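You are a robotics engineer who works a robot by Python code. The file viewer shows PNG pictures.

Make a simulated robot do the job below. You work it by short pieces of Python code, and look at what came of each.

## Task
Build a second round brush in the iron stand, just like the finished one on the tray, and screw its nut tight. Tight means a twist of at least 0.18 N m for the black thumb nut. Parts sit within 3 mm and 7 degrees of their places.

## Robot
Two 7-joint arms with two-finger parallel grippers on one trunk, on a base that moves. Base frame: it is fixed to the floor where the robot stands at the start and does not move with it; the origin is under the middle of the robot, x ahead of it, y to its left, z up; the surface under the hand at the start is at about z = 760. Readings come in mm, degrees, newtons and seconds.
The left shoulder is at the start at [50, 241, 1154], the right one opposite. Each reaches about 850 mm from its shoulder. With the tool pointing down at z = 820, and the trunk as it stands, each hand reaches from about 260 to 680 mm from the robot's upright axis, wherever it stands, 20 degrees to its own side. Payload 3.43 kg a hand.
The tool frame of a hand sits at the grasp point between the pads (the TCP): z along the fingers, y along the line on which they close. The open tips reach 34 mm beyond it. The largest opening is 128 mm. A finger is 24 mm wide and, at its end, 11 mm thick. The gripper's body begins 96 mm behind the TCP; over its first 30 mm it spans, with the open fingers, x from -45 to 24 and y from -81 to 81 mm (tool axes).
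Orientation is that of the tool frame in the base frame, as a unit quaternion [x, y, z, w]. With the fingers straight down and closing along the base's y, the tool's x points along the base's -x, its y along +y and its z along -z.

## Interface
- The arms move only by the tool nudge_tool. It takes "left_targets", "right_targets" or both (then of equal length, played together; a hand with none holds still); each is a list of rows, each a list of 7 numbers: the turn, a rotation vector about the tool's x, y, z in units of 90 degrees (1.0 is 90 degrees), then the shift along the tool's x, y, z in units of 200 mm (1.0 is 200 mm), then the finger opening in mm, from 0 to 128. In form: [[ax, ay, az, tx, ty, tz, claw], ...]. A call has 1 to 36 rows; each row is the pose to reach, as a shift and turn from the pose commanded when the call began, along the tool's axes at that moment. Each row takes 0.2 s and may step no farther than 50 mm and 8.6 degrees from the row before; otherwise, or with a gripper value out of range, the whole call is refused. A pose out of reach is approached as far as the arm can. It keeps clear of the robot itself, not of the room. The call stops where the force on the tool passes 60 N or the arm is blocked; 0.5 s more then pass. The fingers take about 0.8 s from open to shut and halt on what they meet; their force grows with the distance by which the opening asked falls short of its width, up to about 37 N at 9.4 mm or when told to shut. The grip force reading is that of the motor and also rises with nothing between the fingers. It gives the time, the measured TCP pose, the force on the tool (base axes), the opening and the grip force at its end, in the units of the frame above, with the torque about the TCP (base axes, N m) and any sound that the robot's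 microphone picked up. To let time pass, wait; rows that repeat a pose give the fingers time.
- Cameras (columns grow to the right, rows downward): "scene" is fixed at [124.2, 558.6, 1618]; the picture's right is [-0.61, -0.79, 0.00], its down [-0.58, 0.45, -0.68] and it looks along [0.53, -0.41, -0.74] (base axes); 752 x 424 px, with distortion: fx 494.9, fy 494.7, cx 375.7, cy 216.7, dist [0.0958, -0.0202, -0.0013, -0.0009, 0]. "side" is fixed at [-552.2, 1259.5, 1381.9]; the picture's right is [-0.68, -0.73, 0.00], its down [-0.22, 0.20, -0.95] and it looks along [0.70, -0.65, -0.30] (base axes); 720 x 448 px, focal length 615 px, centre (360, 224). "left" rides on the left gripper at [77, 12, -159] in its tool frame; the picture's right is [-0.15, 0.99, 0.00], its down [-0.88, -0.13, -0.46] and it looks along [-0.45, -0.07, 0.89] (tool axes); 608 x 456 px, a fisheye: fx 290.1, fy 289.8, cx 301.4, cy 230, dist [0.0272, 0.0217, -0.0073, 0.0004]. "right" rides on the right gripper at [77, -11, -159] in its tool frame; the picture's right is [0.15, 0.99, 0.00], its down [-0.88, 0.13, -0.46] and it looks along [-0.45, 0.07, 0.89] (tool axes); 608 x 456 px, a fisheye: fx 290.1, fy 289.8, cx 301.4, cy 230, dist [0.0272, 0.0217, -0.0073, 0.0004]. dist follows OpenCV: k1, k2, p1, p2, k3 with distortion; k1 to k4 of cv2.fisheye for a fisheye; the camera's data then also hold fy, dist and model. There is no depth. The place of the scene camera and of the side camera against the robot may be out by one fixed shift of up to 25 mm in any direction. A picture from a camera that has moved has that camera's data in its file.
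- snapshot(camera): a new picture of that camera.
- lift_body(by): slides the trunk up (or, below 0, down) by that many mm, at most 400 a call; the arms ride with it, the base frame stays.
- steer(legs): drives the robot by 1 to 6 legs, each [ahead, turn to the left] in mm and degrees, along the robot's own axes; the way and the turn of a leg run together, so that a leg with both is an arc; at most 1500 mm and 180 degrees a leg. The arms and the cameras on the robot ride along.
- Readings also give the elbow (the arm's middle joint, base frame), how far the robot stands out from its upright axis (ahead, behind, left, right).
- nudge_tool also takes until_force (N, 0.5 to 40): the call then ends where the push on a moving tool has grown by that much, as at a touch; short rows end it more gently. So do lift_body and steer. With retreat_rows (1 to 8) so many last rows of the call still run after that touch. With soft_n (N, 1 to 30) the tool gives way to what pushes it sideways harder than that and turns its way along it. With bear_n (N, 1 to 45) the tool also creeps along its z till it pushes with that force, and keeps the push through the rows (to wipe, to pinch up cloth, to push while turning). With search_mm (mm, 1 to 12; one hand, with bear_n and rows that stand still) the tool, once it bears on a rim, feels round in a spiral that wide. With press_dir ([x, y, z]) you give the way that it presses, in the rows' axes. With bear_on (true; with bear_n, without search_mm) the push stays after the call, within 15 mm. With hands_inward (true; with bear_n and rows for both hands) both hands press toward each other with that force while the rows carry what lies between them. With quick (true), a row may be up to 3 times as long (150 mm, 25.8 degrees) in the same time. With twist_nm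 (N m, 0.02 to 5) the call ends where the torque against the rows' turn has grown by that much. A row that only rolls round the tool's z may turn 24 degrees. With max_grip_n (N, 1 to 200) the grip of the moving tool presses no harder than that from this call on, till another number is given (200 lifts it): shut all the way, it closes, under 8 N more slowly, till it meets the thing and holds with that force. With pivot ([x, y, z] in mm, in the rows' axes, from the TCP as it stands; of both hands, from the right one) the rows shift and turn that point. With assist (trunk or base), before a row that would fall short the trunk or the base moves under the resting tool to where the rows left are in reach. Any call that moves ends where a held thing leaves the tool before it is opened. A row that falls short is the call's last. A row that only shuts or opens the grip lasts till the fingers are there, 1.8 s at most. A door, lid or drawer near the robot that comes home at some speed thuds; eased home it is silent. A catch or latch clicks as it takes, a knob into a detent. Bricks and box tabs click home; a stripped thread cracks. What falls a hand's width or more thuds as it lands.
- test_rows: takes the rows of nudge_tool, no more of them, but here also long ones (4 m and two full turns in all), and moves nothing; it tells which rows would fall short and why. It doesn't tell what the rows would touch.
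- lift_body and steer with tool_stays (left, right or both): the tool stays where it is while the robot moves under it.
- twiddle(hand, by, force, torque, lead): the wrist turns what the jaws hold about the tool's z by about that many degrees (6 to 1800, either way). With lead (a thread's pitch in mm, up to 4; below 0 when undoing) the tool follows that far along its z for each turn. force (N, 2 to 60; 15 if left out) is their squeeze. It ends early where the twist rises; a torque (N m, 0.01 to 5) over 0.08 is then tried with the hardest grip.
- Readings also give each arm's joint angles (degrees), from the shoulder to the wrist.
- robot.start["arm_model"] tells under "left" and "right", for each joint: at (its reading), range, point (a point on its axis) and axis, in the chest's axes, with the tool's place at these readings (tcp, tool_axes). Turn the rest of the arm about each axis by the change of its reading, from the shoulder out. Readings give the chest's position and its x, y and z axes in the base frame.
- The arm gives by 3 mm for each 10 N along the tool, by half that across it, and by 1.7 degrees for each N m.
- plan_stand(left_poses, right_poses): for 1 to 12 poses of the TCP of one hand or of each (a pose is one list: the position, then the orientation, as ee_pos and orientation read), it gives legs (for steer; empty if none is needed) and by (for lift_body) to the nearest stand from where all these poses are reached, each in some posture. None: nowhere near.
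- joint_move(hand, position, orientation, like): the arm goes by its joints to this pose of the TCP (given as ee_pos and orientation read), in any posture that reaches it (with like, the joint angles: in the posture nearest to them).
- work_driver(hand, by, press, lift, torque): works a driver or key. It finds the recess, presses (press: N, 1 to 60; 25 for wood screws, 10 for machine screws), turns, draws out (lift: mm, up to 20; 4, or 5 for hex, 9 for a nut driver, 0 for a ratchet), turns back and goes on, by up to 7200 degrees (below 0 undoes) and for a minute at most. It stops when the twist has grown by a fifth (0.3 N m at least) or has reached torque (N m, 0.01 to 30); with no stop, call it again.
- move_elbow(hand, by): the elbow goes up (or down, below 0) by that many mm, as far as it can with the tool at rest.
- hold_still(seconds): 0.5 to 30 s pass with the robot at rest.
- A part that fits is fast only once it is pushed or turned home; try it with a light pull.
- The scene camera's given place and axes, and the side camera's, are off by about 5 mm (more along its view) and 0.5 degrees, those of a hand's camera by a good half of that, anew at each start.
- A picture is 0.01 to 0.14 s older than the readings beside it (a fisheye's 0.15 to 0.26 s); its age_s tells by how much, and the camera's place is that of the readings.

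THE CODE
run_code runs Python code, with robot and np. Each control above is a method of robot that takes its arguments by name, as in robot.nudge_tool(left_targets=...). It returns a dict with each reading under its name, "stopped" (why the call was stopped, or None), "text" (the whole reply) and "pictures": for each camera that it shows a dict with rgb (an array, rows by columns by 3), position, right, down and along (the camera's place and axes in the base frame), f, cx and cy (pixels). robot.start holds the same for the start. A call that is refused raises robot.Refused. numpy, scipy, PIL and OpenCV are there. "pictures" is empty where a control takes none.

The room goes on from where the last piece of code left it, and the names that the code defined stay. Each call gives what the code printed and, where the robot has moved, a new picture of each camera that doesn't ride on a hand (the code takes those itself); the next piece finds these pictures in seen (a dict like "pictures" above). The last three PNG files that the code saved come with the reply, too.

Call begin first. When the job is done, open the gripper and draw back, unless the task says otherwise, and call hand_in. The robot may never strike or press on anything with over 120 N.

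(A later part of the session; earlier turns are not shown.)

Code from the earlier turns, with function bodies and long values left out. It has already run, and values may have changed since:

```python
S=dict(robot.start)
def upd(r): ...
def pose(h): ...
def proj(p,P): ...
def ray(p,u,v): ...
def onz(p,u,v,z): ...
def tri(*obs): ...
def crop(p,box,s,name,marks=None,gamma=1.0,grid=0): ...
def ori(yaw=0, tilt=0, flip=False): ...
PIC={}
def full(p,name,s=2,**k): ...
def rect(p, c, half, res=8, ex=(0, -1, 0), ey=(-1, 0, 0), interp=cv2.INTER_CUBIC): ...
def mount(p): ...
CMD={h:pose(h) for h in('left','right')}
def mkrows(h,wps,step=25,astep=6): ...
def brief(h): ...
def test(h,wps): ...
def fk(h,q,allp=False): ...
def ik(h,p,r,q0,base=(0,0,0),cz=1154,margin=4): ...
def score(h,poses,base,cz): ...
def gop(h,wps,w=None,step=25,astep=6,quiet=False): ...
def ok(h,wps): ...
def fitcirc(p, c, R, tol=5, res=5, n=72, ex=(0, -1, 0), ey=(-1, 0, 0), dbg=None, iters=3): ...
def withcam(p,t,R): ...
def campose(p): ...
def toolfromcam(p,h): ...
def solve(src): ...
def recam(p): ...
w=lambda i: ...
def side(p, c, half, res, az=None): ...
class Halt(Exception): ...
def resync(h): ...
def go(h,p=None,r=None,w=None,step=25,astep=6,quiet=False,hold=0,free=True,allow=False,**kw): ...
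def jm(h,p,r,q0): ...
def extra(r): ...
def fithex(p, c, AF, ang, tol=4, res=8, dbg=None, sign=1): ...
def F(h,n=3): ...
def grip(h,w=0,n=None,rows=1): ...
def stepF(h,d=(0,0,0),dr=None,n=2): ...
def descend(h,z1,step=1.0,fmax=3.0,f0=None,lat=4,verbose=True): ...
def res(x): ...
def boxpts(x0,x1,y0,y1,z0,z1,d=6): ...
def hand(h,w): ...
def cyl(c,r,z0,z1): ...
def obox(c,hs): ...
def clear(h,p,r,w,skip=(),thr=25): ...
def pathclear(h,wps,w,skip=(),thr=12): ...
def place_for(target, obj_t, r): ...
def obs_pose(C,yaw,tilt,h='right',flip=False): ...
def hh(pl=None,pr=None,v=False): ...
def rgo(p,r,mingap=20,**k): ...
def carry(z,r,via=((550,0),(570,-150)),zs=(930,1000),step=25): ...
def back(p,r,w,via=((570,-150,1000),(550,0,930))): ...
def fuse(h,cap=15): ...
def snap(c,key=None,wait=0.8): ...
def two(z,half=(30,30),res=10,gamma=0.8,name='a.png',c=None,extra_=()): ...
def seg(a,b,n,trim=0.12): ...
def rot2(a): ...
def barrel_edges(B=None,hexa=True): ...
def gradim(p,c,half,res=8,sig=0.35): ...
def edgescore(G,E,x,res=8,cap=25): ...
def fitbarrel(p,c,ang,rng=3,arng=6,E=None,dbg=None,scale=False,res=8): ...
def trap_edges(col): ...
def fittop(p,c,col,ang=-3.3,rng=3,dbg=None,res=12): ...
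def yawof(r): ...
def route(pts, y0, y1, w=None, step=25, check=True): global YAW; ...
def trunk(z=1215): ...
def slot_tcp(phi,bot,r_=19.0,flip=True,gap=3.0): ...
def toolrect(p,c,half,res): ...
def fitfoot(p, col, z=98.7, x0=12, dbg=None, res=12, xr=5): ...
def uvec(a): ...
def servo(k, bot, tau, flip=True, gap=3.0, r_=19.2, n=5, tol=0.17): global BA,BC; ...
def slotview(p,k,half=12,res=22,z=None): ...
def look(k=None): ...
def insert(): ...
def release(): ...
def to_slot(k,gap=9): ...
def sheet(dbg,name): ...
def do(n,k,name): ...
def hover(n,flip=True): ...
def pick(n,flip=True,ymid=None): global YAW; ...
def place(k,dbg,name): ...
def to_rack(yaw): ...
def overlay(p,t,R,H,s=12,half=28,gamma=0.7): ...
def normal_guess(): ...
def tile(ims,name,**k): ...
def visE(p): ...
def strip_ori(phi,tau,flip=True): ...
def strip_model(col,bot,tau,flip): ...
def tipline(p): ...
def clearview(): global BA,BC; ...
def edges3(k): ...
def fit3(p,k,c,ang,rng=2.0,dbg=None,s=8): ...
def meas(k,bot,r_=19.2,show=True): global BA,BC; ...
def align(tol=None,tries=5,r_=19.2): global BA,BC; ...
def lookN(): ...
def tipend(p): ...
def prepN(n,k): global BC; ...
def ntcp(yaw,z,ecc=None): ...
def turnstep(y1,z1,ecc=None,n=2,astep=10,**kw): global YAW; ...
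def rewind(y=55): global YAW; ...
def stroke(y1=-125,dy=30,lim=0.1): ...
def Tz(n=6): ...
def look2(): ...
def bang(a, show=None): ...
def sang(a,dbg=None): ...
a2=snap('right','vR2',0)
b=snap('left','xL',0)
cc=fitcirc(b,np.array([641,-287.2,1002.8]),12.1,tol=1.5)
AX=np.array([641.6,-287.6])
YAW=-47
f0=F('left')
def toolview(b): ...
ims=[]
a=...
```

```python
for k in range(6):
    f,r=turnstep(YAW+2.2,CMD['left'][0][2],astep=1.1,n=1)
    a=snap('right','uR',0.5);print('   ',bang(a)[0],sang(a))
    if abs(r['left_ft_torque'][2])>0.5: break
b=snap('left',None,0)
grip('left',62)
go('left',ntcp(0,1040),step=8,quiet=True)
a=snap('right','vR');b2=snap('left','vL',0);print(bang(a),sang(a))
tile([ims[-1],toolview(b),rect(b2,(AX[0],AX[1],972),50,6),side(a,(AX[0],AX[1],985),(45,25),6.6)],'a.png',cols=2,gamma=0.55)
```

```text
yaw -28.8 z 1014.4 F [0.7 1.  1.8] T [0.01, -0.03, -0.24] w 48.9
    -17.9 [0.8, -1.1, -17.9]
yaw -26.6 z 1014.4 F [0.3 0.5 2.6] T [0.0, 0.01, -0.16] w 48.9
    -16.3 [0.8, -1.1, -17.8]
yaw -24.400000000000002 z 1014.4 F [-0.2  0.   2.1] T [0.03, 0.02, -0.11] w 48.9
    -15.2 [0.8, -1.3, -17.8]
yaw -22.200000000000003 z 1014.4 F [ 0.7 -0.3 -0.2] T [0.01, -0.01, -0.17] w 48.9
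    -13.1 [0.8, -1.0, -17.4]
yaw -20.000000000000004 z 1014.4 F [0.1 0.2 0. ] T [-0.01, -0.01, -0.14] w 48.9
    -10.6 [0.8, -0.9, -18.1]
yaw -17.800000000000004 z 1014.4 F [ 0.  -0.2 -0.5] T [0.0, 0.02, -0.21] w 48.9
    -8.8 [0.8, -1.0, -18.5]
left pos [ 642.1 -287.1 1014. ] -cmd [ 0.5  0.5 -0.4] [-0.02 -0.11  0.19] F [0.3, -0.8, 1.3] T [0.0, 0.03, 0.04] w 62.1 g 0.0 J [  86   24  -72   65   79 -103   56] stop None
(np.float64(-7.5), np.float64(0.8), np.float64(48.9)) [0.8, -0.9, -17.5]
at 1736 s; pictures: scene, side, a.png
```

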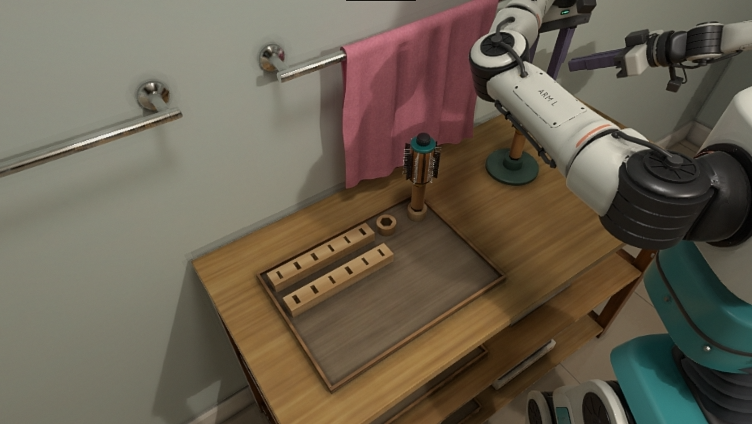

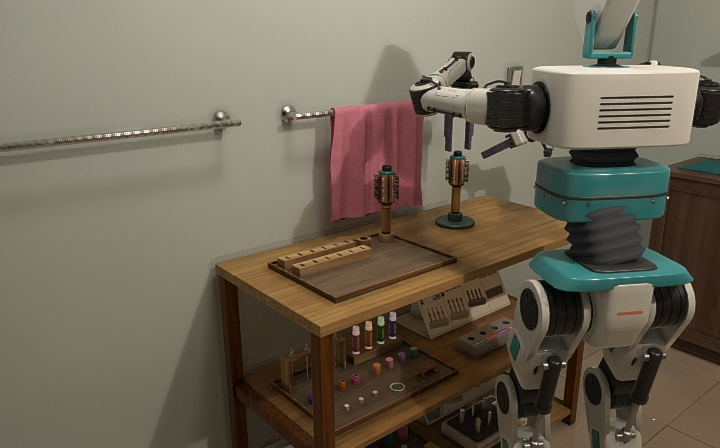

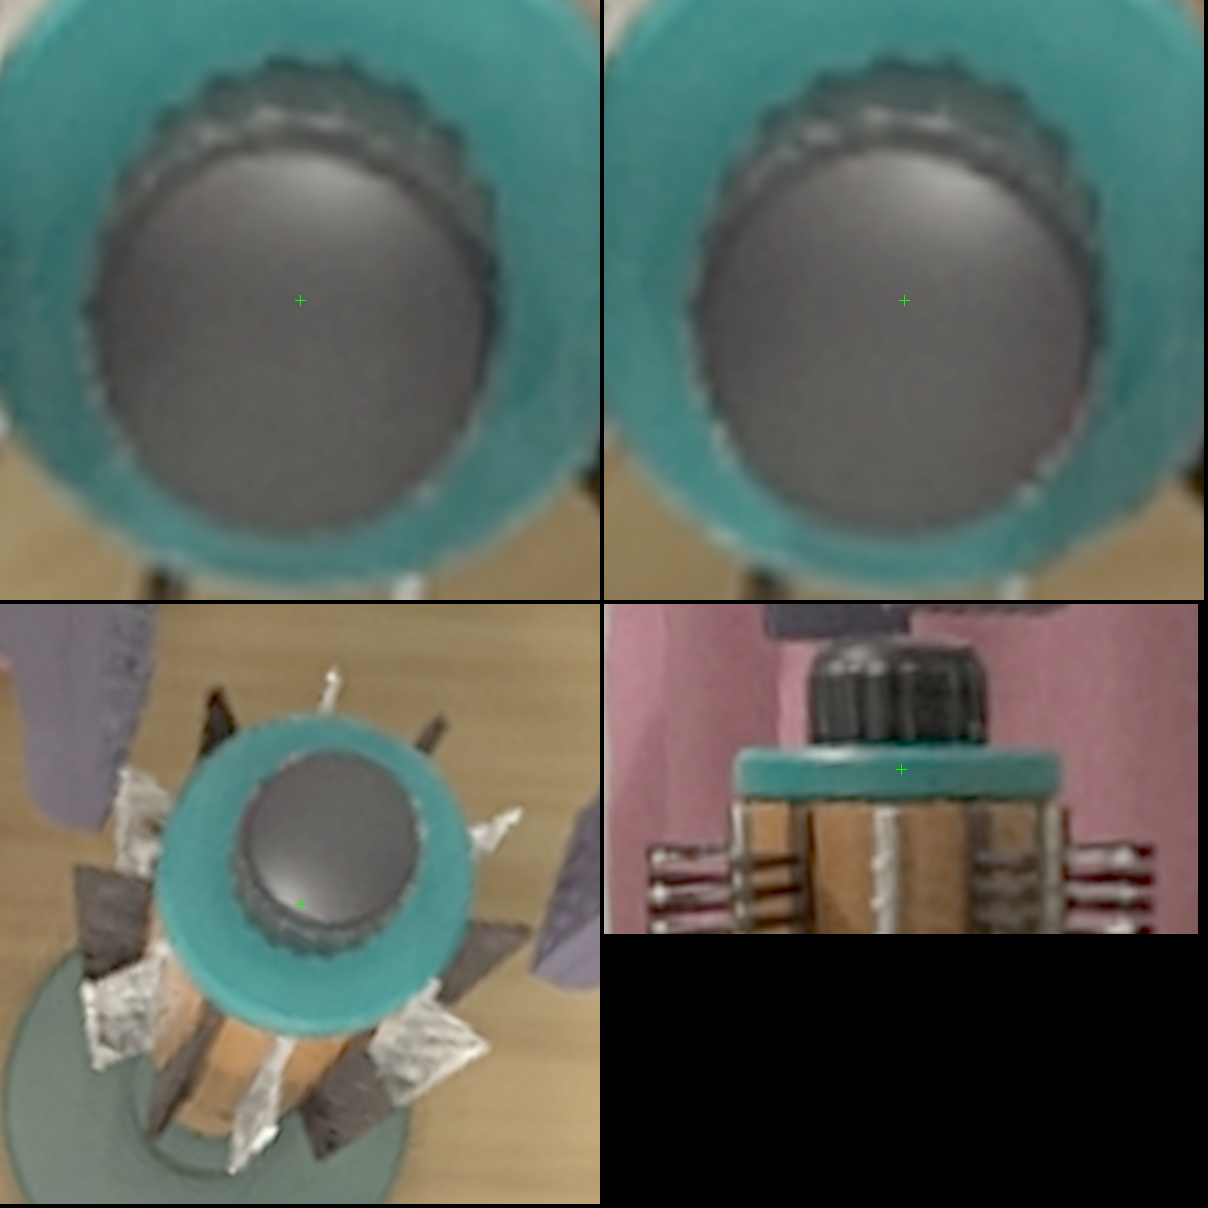

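```python
AX=np.array([641.7,-287.5])
go('left',ntcp(0,1040),ori(55,0),w=40,astep=8,quiet=True);YAW=55
f0=F('left');f=descend('left',1026.5,step=3.5,fmax=2.5,f0=f0,verbose=False)
grip('left',0,n=200)
print(stepF('left',(0,0,-1.3))-f0)
def strokeT(deg,lim,astep=5):
    global YAW
    y0=YAW
    try:
        f,r=turnstep(YAW-deg,CMD['left'][0][2]-0.8*deg/360,astep=astep,n=0,twist_nm=lim);st=False
    except Halt as e:
        y=yawof(CMD['left'][1]);YAW=y+360*round((y0-y)/360);st=True
    m=Tz(3);a=snap('right','vR2',0)
    print('turned',round(y0-YAW,1),'stopped',st,'rest',m[1],m[2],'barrel',bang(a)[0],'socket',sang(a),'w',S['left_width'])
    return st,m
import io,contextlib
def quiet_stroke(*a,**k):
    b=io.StringIO()
    with contextlib.redirect_stdout(b): out=strokeT(*a,**k)
    print('\n'.join(l for l in b.getvalue().splitlines() if l.startswith(('yaw','turned','  >>')) or 'sound' in l or 'heard' in l))
    return out
st,m=quiet_stroke(40,0.5)
if not st: st,m=quiet_stroke(30,max(0.1,0.5-m[0][2]))
```

```text
left pos [ 642.4 -287.8 1025.6] -cmd [ 0.7 -0.3 -0.9] [ 0.15  0.21 -0.13] F [-0.9, -0.2, -0.2] T [0.0, -0.03, 0.02] w 25.9 g 36.9 J [  87   23  -72   64   80 -104  128] stop None
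[-0.09  0.54  1.  ]
  >> stopped in row 8 (left hand): the torque grew by the amount asked; the commanded pose is now the measured one
turned 32.5 stopped True rest [0.01 0.01 0.02] [ 0.1  0.1 -0.3] barrel -24.1 socket [0.8, -0.8, -21.0] w 26.0
at 1747 s; pictures: scene, side
```

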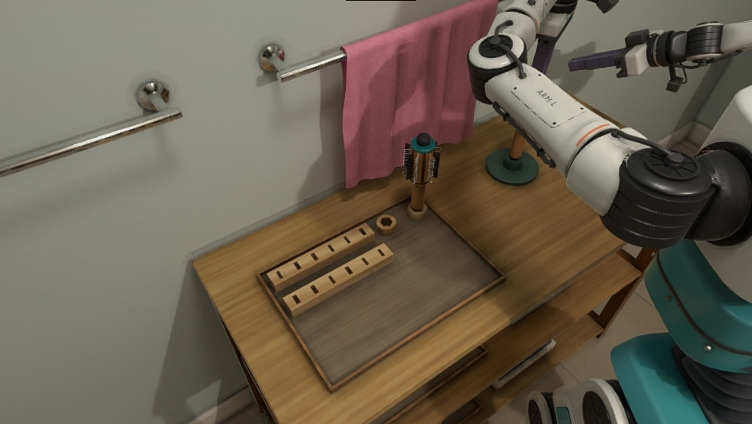

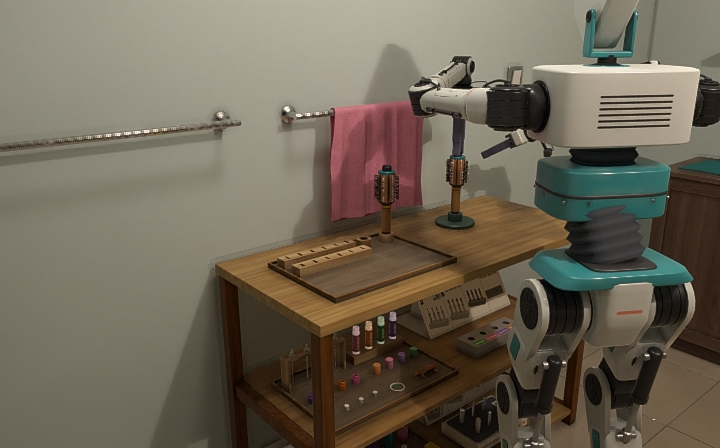

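```python
AX=CMD['left'][0][:2].copy()
for i in range(5):
    f=stepF('left',(0,0,-0.6))-f0
    if f[2]>5.5: break
print('push',f,CMD['left'][0])
for k in range(8):
    f,r=turnstep(YAW-1,CMD['left'][0][2],astep=0.5,n=1)
    m=Tz(4);a=snap('right','vR2',0)
    print('    rest',m[1],m[0],'barrel',bang(a)[0],'socket',sang(a))
    if m[0][2]>=0.39 or r['left_ft_torque'][2]>0.5: break
m=Tz(8);print('held',m)
a=snap('right','vR2',0);print('barrel',bang(a)[0],'socket',sang(a))
tile([side(a,(AX[0],AX[1],985),(45,25),10)],'a.png',cols=1,gamma=0.6)
```

```text
push [0.61 0.14 5.7 ] [ 642.  -286.6 1023. ]
yaw 21.485139027224402 z 1023.0 F [ 0.7 -0.4  4.9] T [0.03, 0.0, 0.15] w 26.0
    rest [0.12 0.16 0.16 0.17] [0.07 0.04 0.15] barrel -23.9 socket [0.8, -1.2, -21.5]
yaw 20.485139027224402 z 1023.0 F [-0.2 -0.5  4.9] T [0.03, 0.1, 0.34] w 26.0
    rest [0.28 0.25 0.25 0.26] [0.02 0.06 0.26] barrel -24.7 socket [0.9, -1.3, -22.8]
yaw 19.485139027224402 z 1023.0 F [ 0.5 -0.1  4.7] T [-0.01, 0.01, 0.45] w 26.0
    rest [0.42 0.44 0.43 0.41] [0.03 0.01 0.42] barrel -25.0 socket [0.8, -1.3, -22.6]
held (array([0.01, 0.  , 0.41]), array([0.42, 0.42, 0.42, 0.42, 0.41, 0.41, 0.37, 0.43]), array([-0.3,  0.9,  5.1]))
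barrel -25.0 socket [0.9, -1.4, -22.3]
at 1758 s; pictures: scene, side, a.png
```

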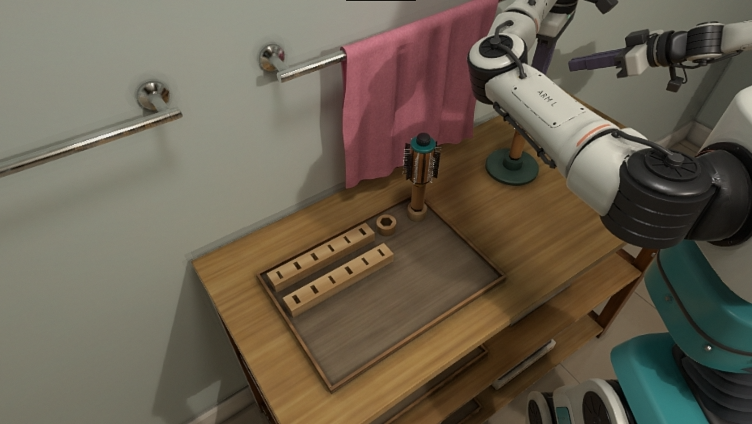

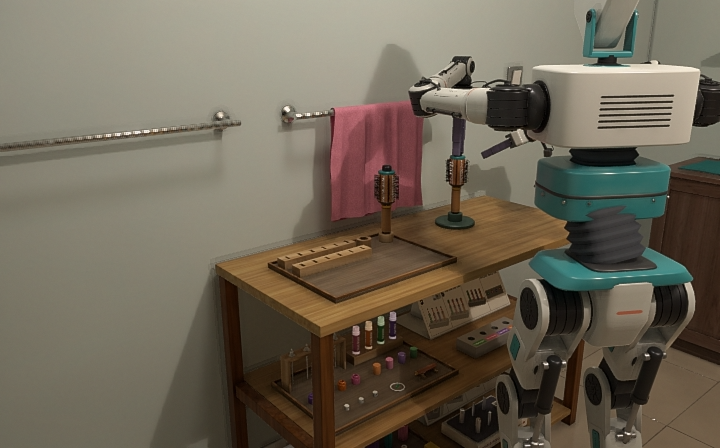

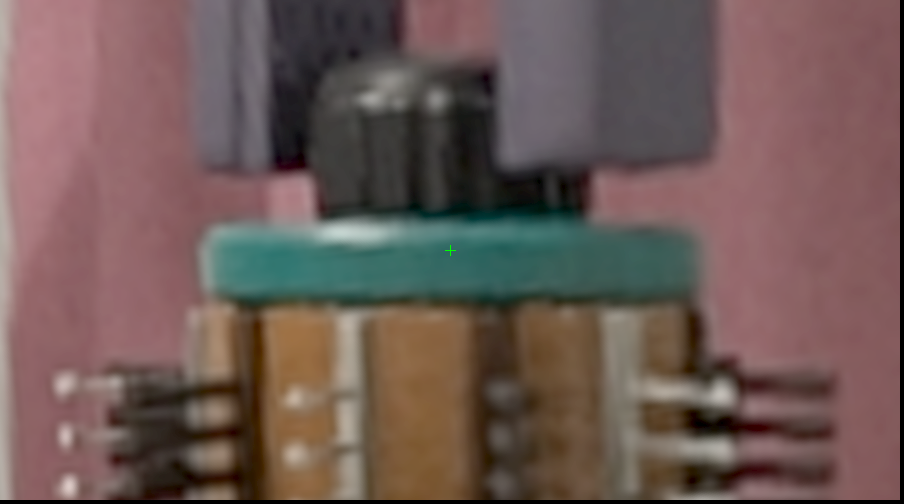

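```python
turnstep(YAW+2.6,CMD['left'][0][2],astep=1.3,n=1)
for i in range(6):
    f=stepF('left',(0,0,0.6))-f0
    if f[2]<1.3: break
print(f,Tz(3))
for k in range(3):
    f,r=turnstep(YAW+1.2,CMD['left'][0][2],astep=1.2,n=1)
    a=snap('right','vR2',0.5);ba=bang(a)[0];print('   barrel',ba,sang(a))
    if ba>-22.3 or r['left_ft_torque'][2]<-0.06: break
grip('left',50)
go('left',CMD['left'][0]+[0,0,15],step=6,quiet=True)
go('left',[AX[0],AX[1],1062],ori(-35,0),step=10);YAW=-35
a=snap('right','fR');b=snap('left','fL',0);print('barrel',bang(a),'socket',sang(a))
tile([rect(b,(AX[0],AX[1],972),55,9),side(a,(AX[0],AX[1],890),(60,135),3.67)],'a.png',cols=2,gamma=0.7)
```

```text
yaw 22.085139027224404 z 1023.0 F [0.7 0.2 3.2] T [0.02, 0.0, 0.02] w 26.0
[0.11 0.04 0.6 ] (array([-0.01, -0.01,  0.02]), array([ 0.04, -0.01,  0.02]), array([-0.1,  0.1,  2. ]))
yaw 23.285139027224403 z 1024.8 F [ 0.3 -0.5  2.3] T [-0.04, 0.04, 0.04] w 26.0
   barrel -22.4 [1.0, -1.2, -22.6]
yaw 24.485139027224402 z 1024.8 F [-0.2 -0.8  2.9] T [0.03, 0.02, -0.04] w 26.0
   barrel -21.2 [0.9, -1.1, -22.4]
left pos [ 640.8 -287.8 1026. ] -cmd [-1.2 -1.2  1.2] [0.22 0.05 0.22] F [-1.2, -0.7, -0.1] T [-0.02, -0.01, 0.01] w 49.7 g 0.1 J [  87   24  -72   65   80 -104   98] stop None
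left pos [ 643.9 -287.5 1062.7] -cmd [ 1.9 -0.9  0.7] [-0.03 -0.11  0.2 ] F [0.9, 0.6, 0.3] T [-0.01, 0.0, 0.01] w 49.7 g 0.0 J [  90   23  -71   63   81 -107   39] stop None
barrel (np.float64(-20.2), np.float64(0.35), np.float64(49.8)) socket [1.0, -0.7, -21.2]
at 1769 s; pictures: scene, side, a.png
```

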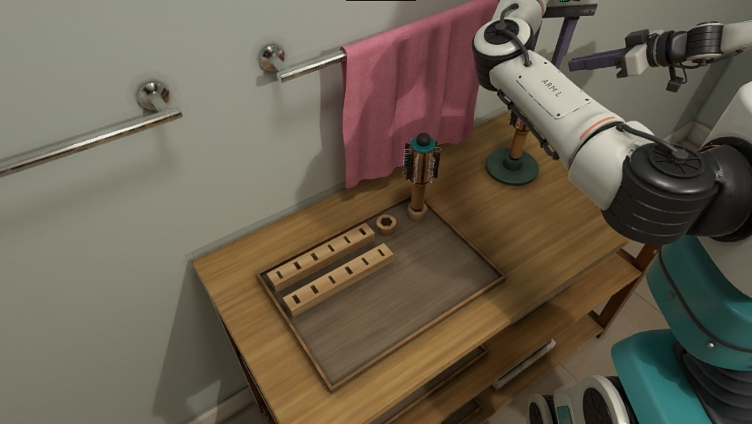

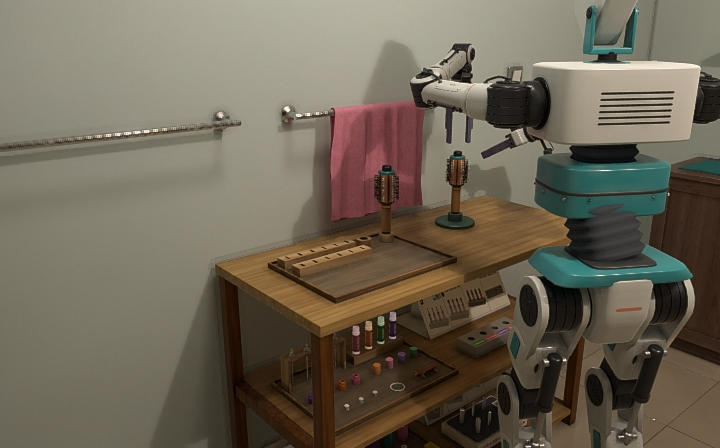

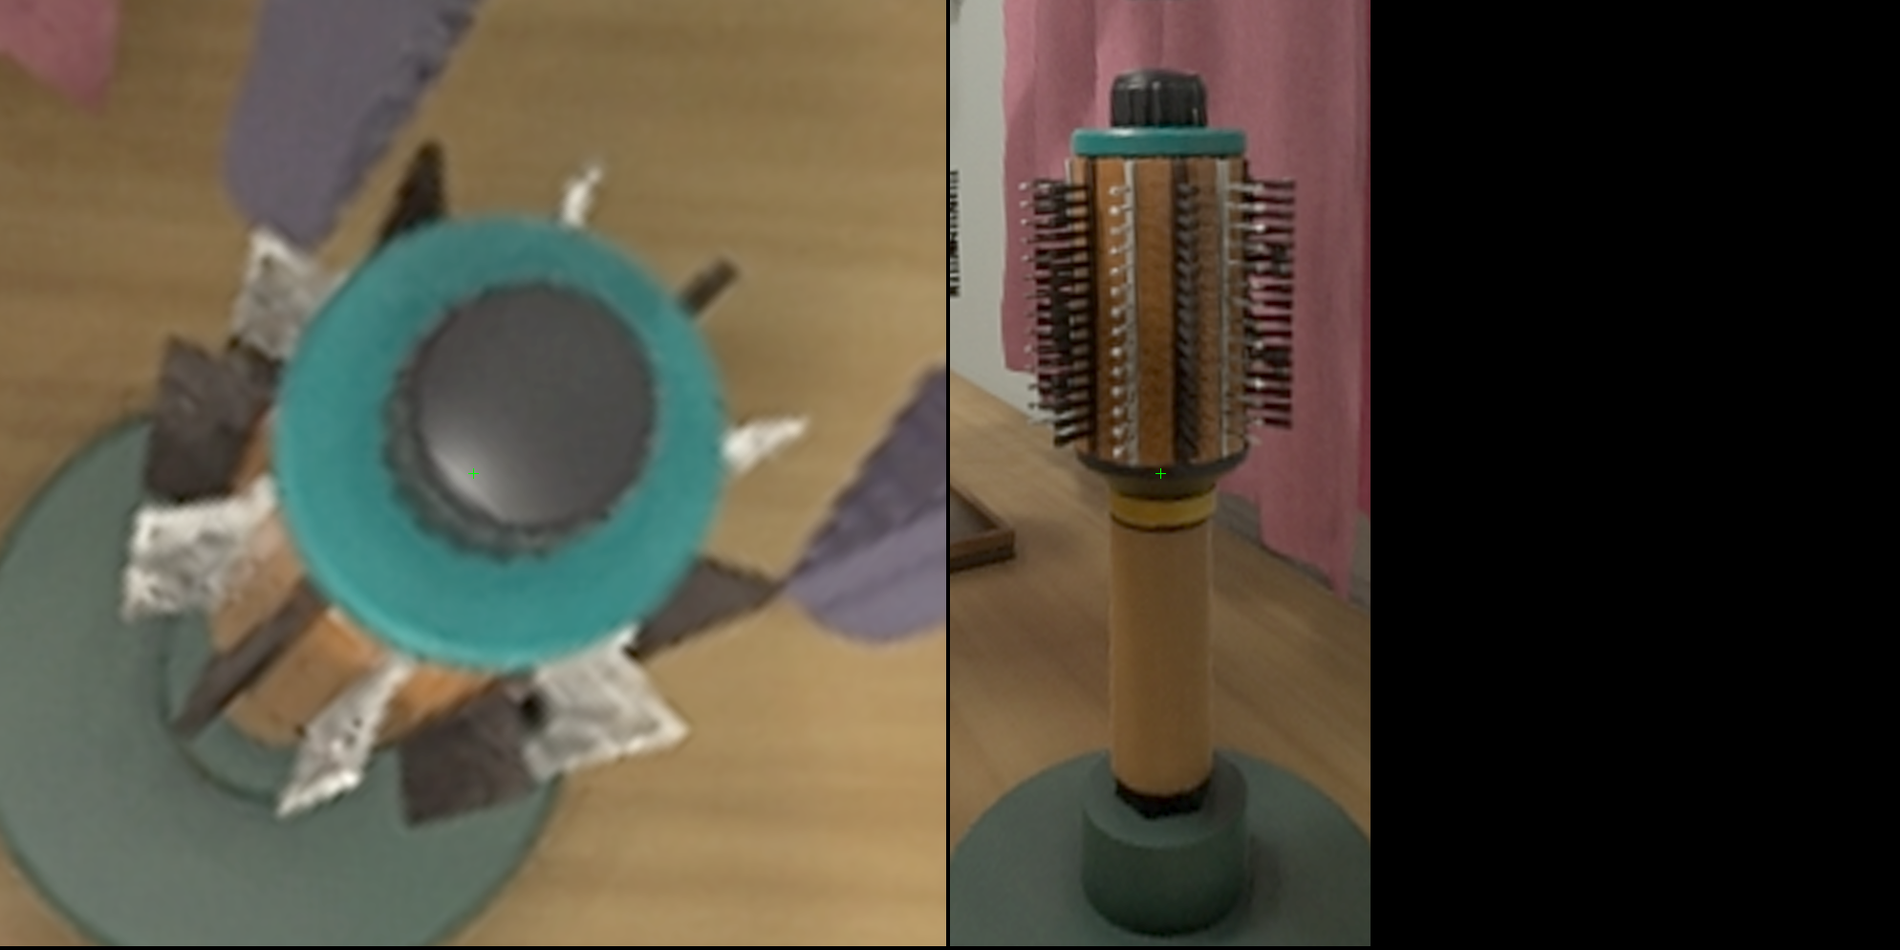

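```python
route([(600,-240,1066),(550,-130,1045),(500,-20,1020)],-35,-25,w=80)
pR_,rR_=CMD['right']
rgo(pR_+np.array([-70,-25,25]),rR_,w=80,step=15)
upd(robot.hold_still(seconds=3))
a=snap('right','zR');b=snap('left','zL',0);sc=snap('scene','zS',0);sd=snap('side','zD',0)
print(bang(a) if True else '')
M=(669,8.5)
ims=[side(a,(AX[0],AX[1],895),(55,125),3.8),side(PIC['b1'],(M[0],M[1],887.5),(55,125),3.8),side(PIC['b3'],(M[0],M[1],887.5),(55,125),3.8),side(PIC['o1'],(M[0],M[1],887.5),(55,125),3.8)]
tile(ims,'a.png',cols=4,gamma=0.7)
crop(sd,(360,140,500,250),10,'b.png')
crop(sc,(380,70,580,240),7,'c.png')
```

```text
right pos [ 581.9 -507.6  998.5] -cmd [-0.39  0.23 -0.66] [-0.17  0.06 -0.27] F [0.1, 0.2, 0.0] T [0.01, -0.02, 0.04] w 79.8 g 0.0 J [  98   30 -120   86 -134    9 -123] stop None
(np.float64(-21.4), np.float64(0.9), np.float64(50.3))
at 1778 s; pictures: scene, side, a.png, b.png, c.png
```

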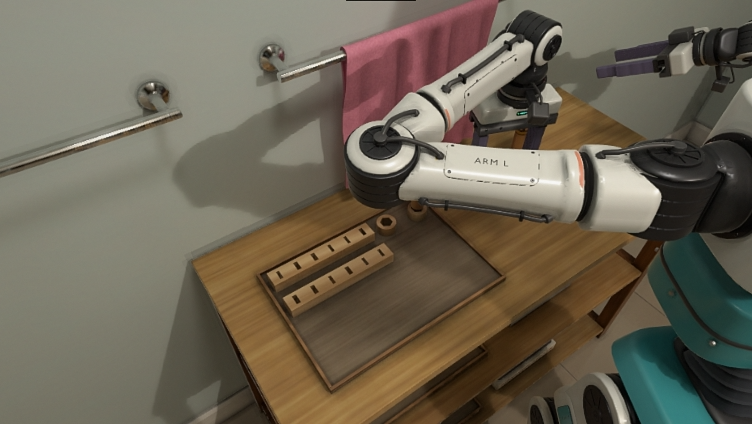

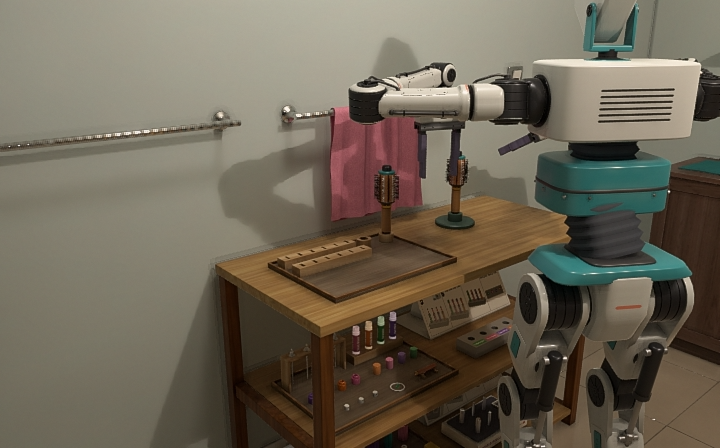

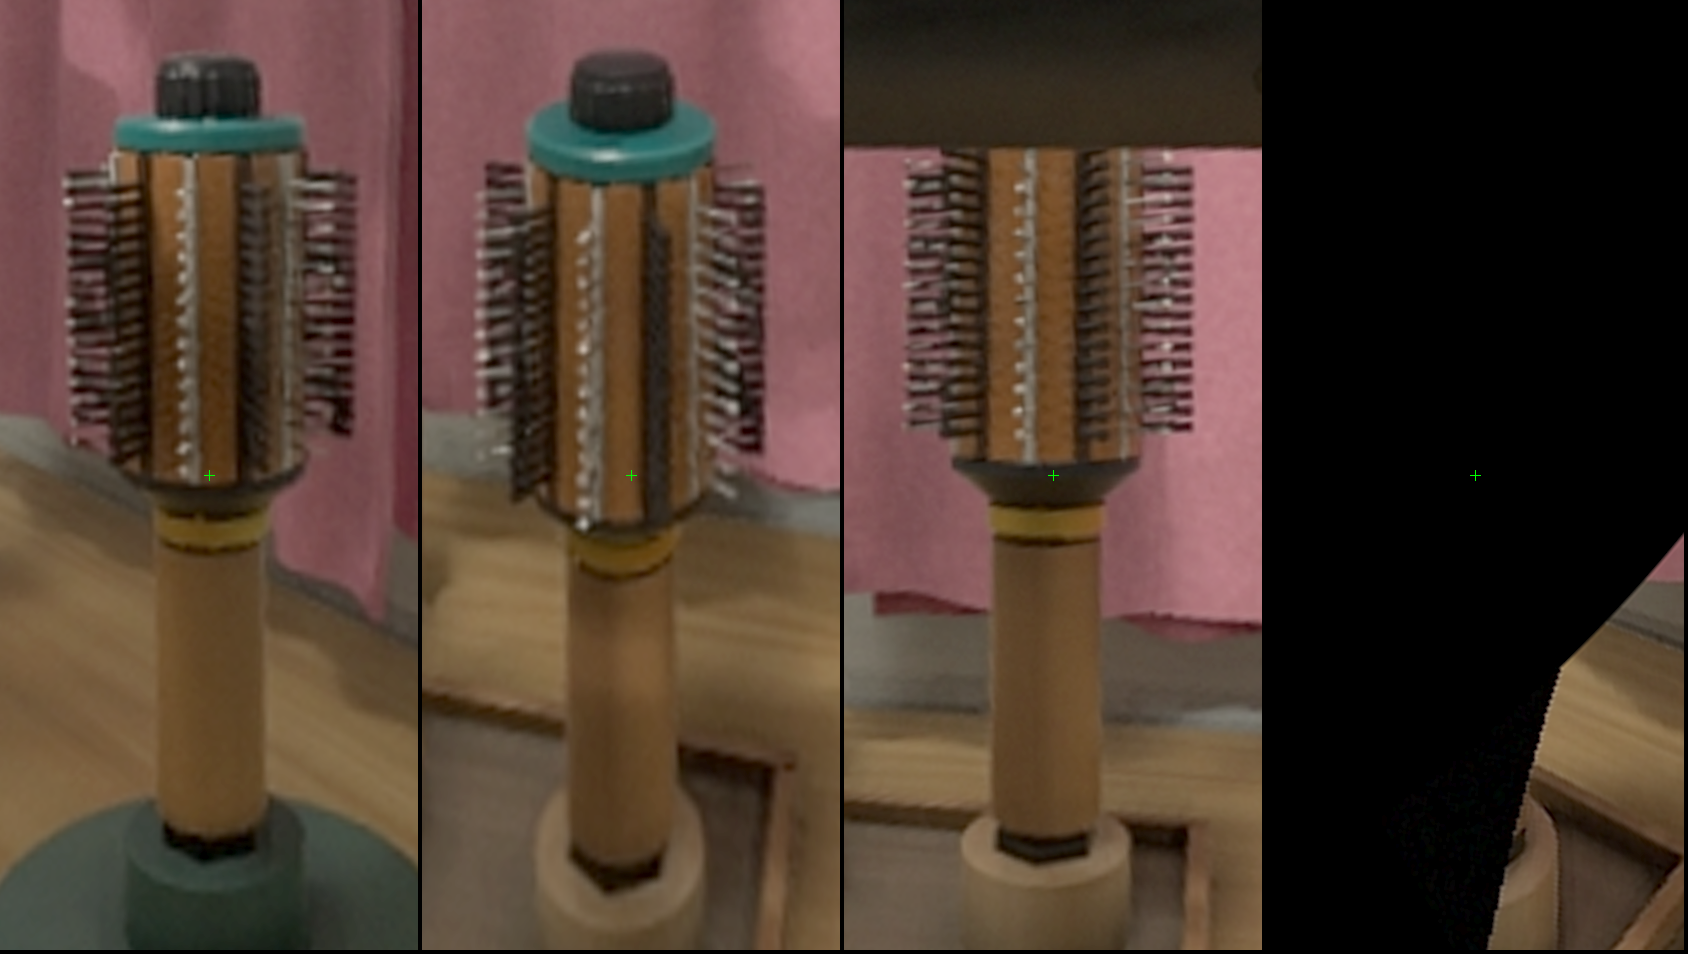

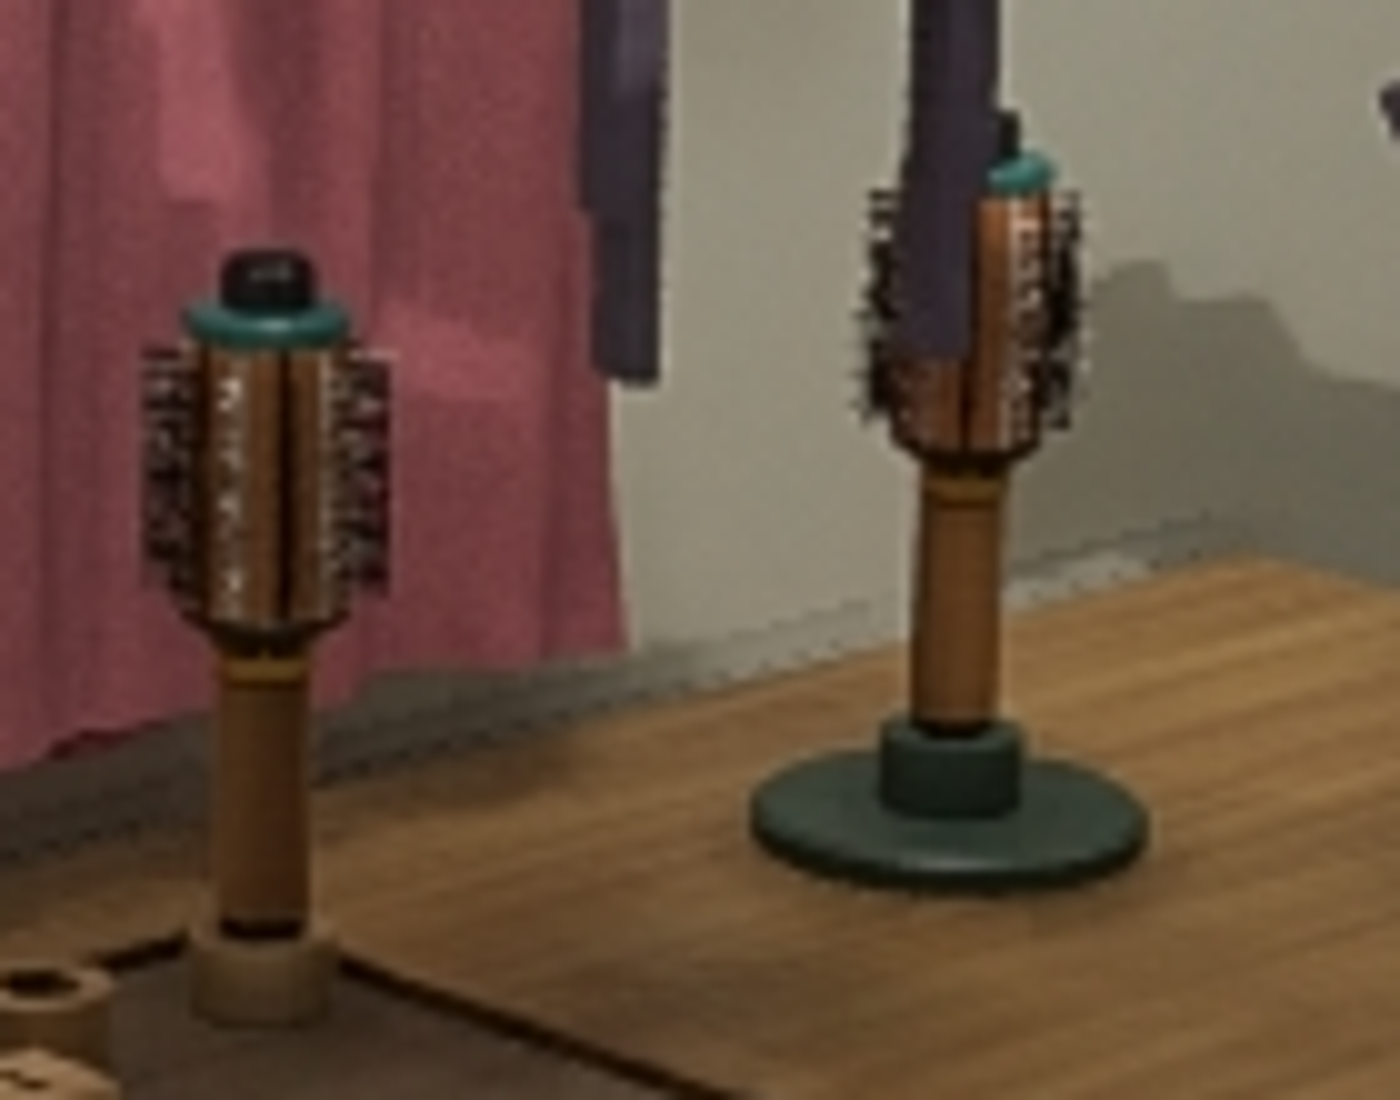

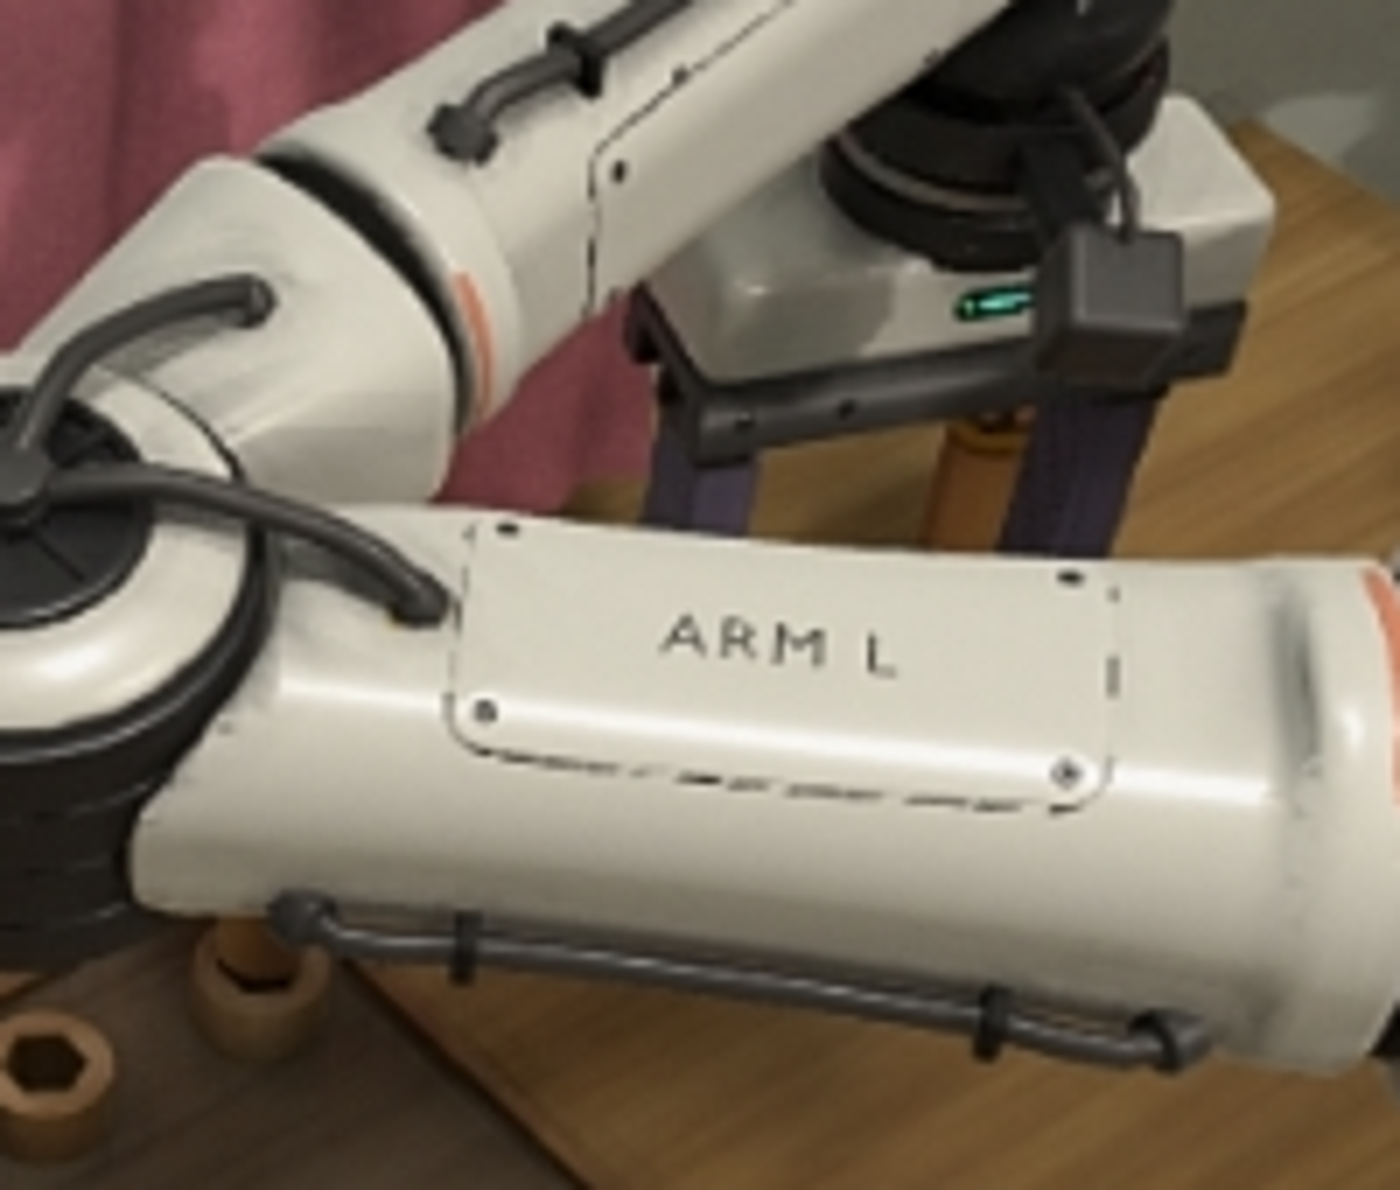

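```python
route([(520,80,985),(520,220,950)],-25,-20,w=80)
upd(robot.hold_still(seconds=3))
brief('left');brief('right')
a=snap('right','zR');sc=snap('scene','zS',0);sd=snap('side','zD',0);print(bang(a))
crop(sd,(360,140,500,250),9,'b.png')
crop(sc,(380,70,580,240),6,'c.png')
```

```text
left pos [520.1 217.7 948.8] -cmd [ 0.07 -2.01 -1.01] [0.23 0.06 0.07] F [-1.0, -0.1, 0.4] T [0.01, -0.04, 0.02] w 80.0 g 0.1 J [ 78 124 -89 124  90 -78  15] stop None
right pos [ 582.1 -507.2  998.8] -cmd [-0.14  0.6  -0.28] [-0.03  0.32 -0.02] F [0.1, 0.5, 0.1] T [-0.05, 0.02, -0.01] w 79.8 g 0.0 J [  98   31 -120   87 -134    9 -124] stop None
(np.float64(-21.6), np.float64(0.95), np.float64(50.4))
at 1785 s; pictures: scene, side, b.png, c.png
```

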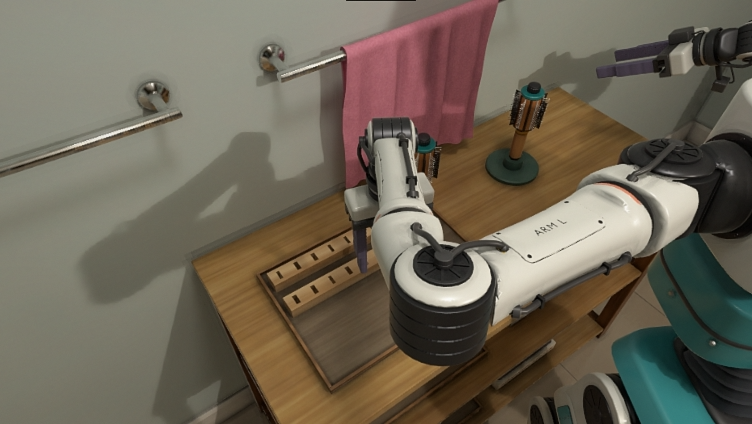

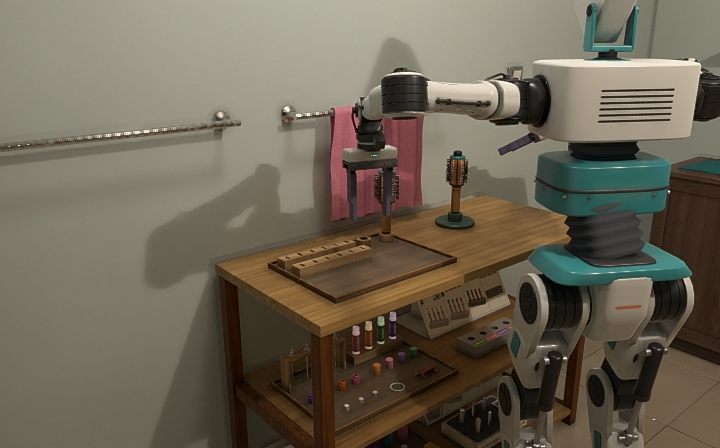

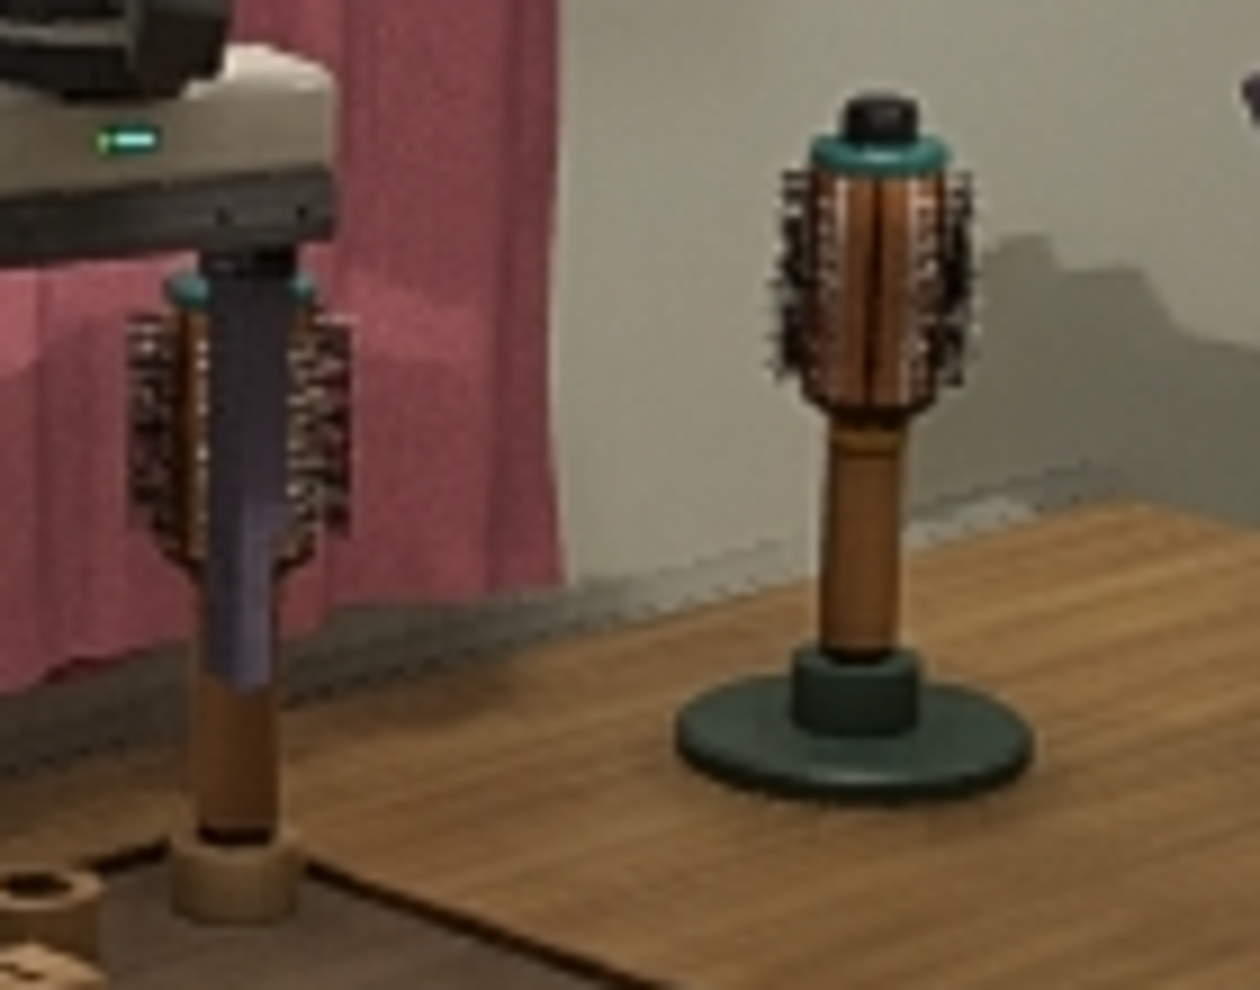

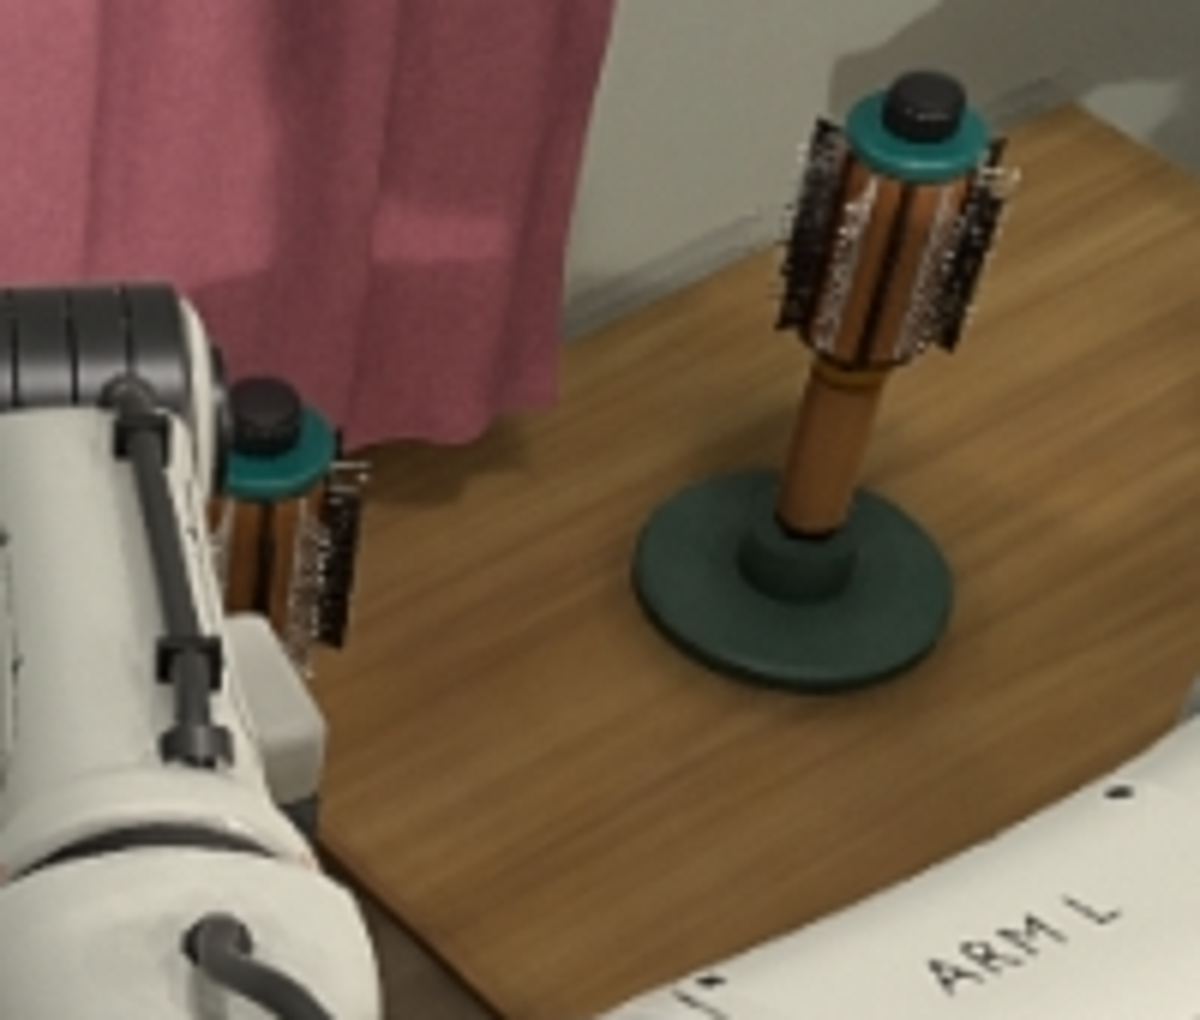

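Request:
hand_in()

```text
Handed in.
```

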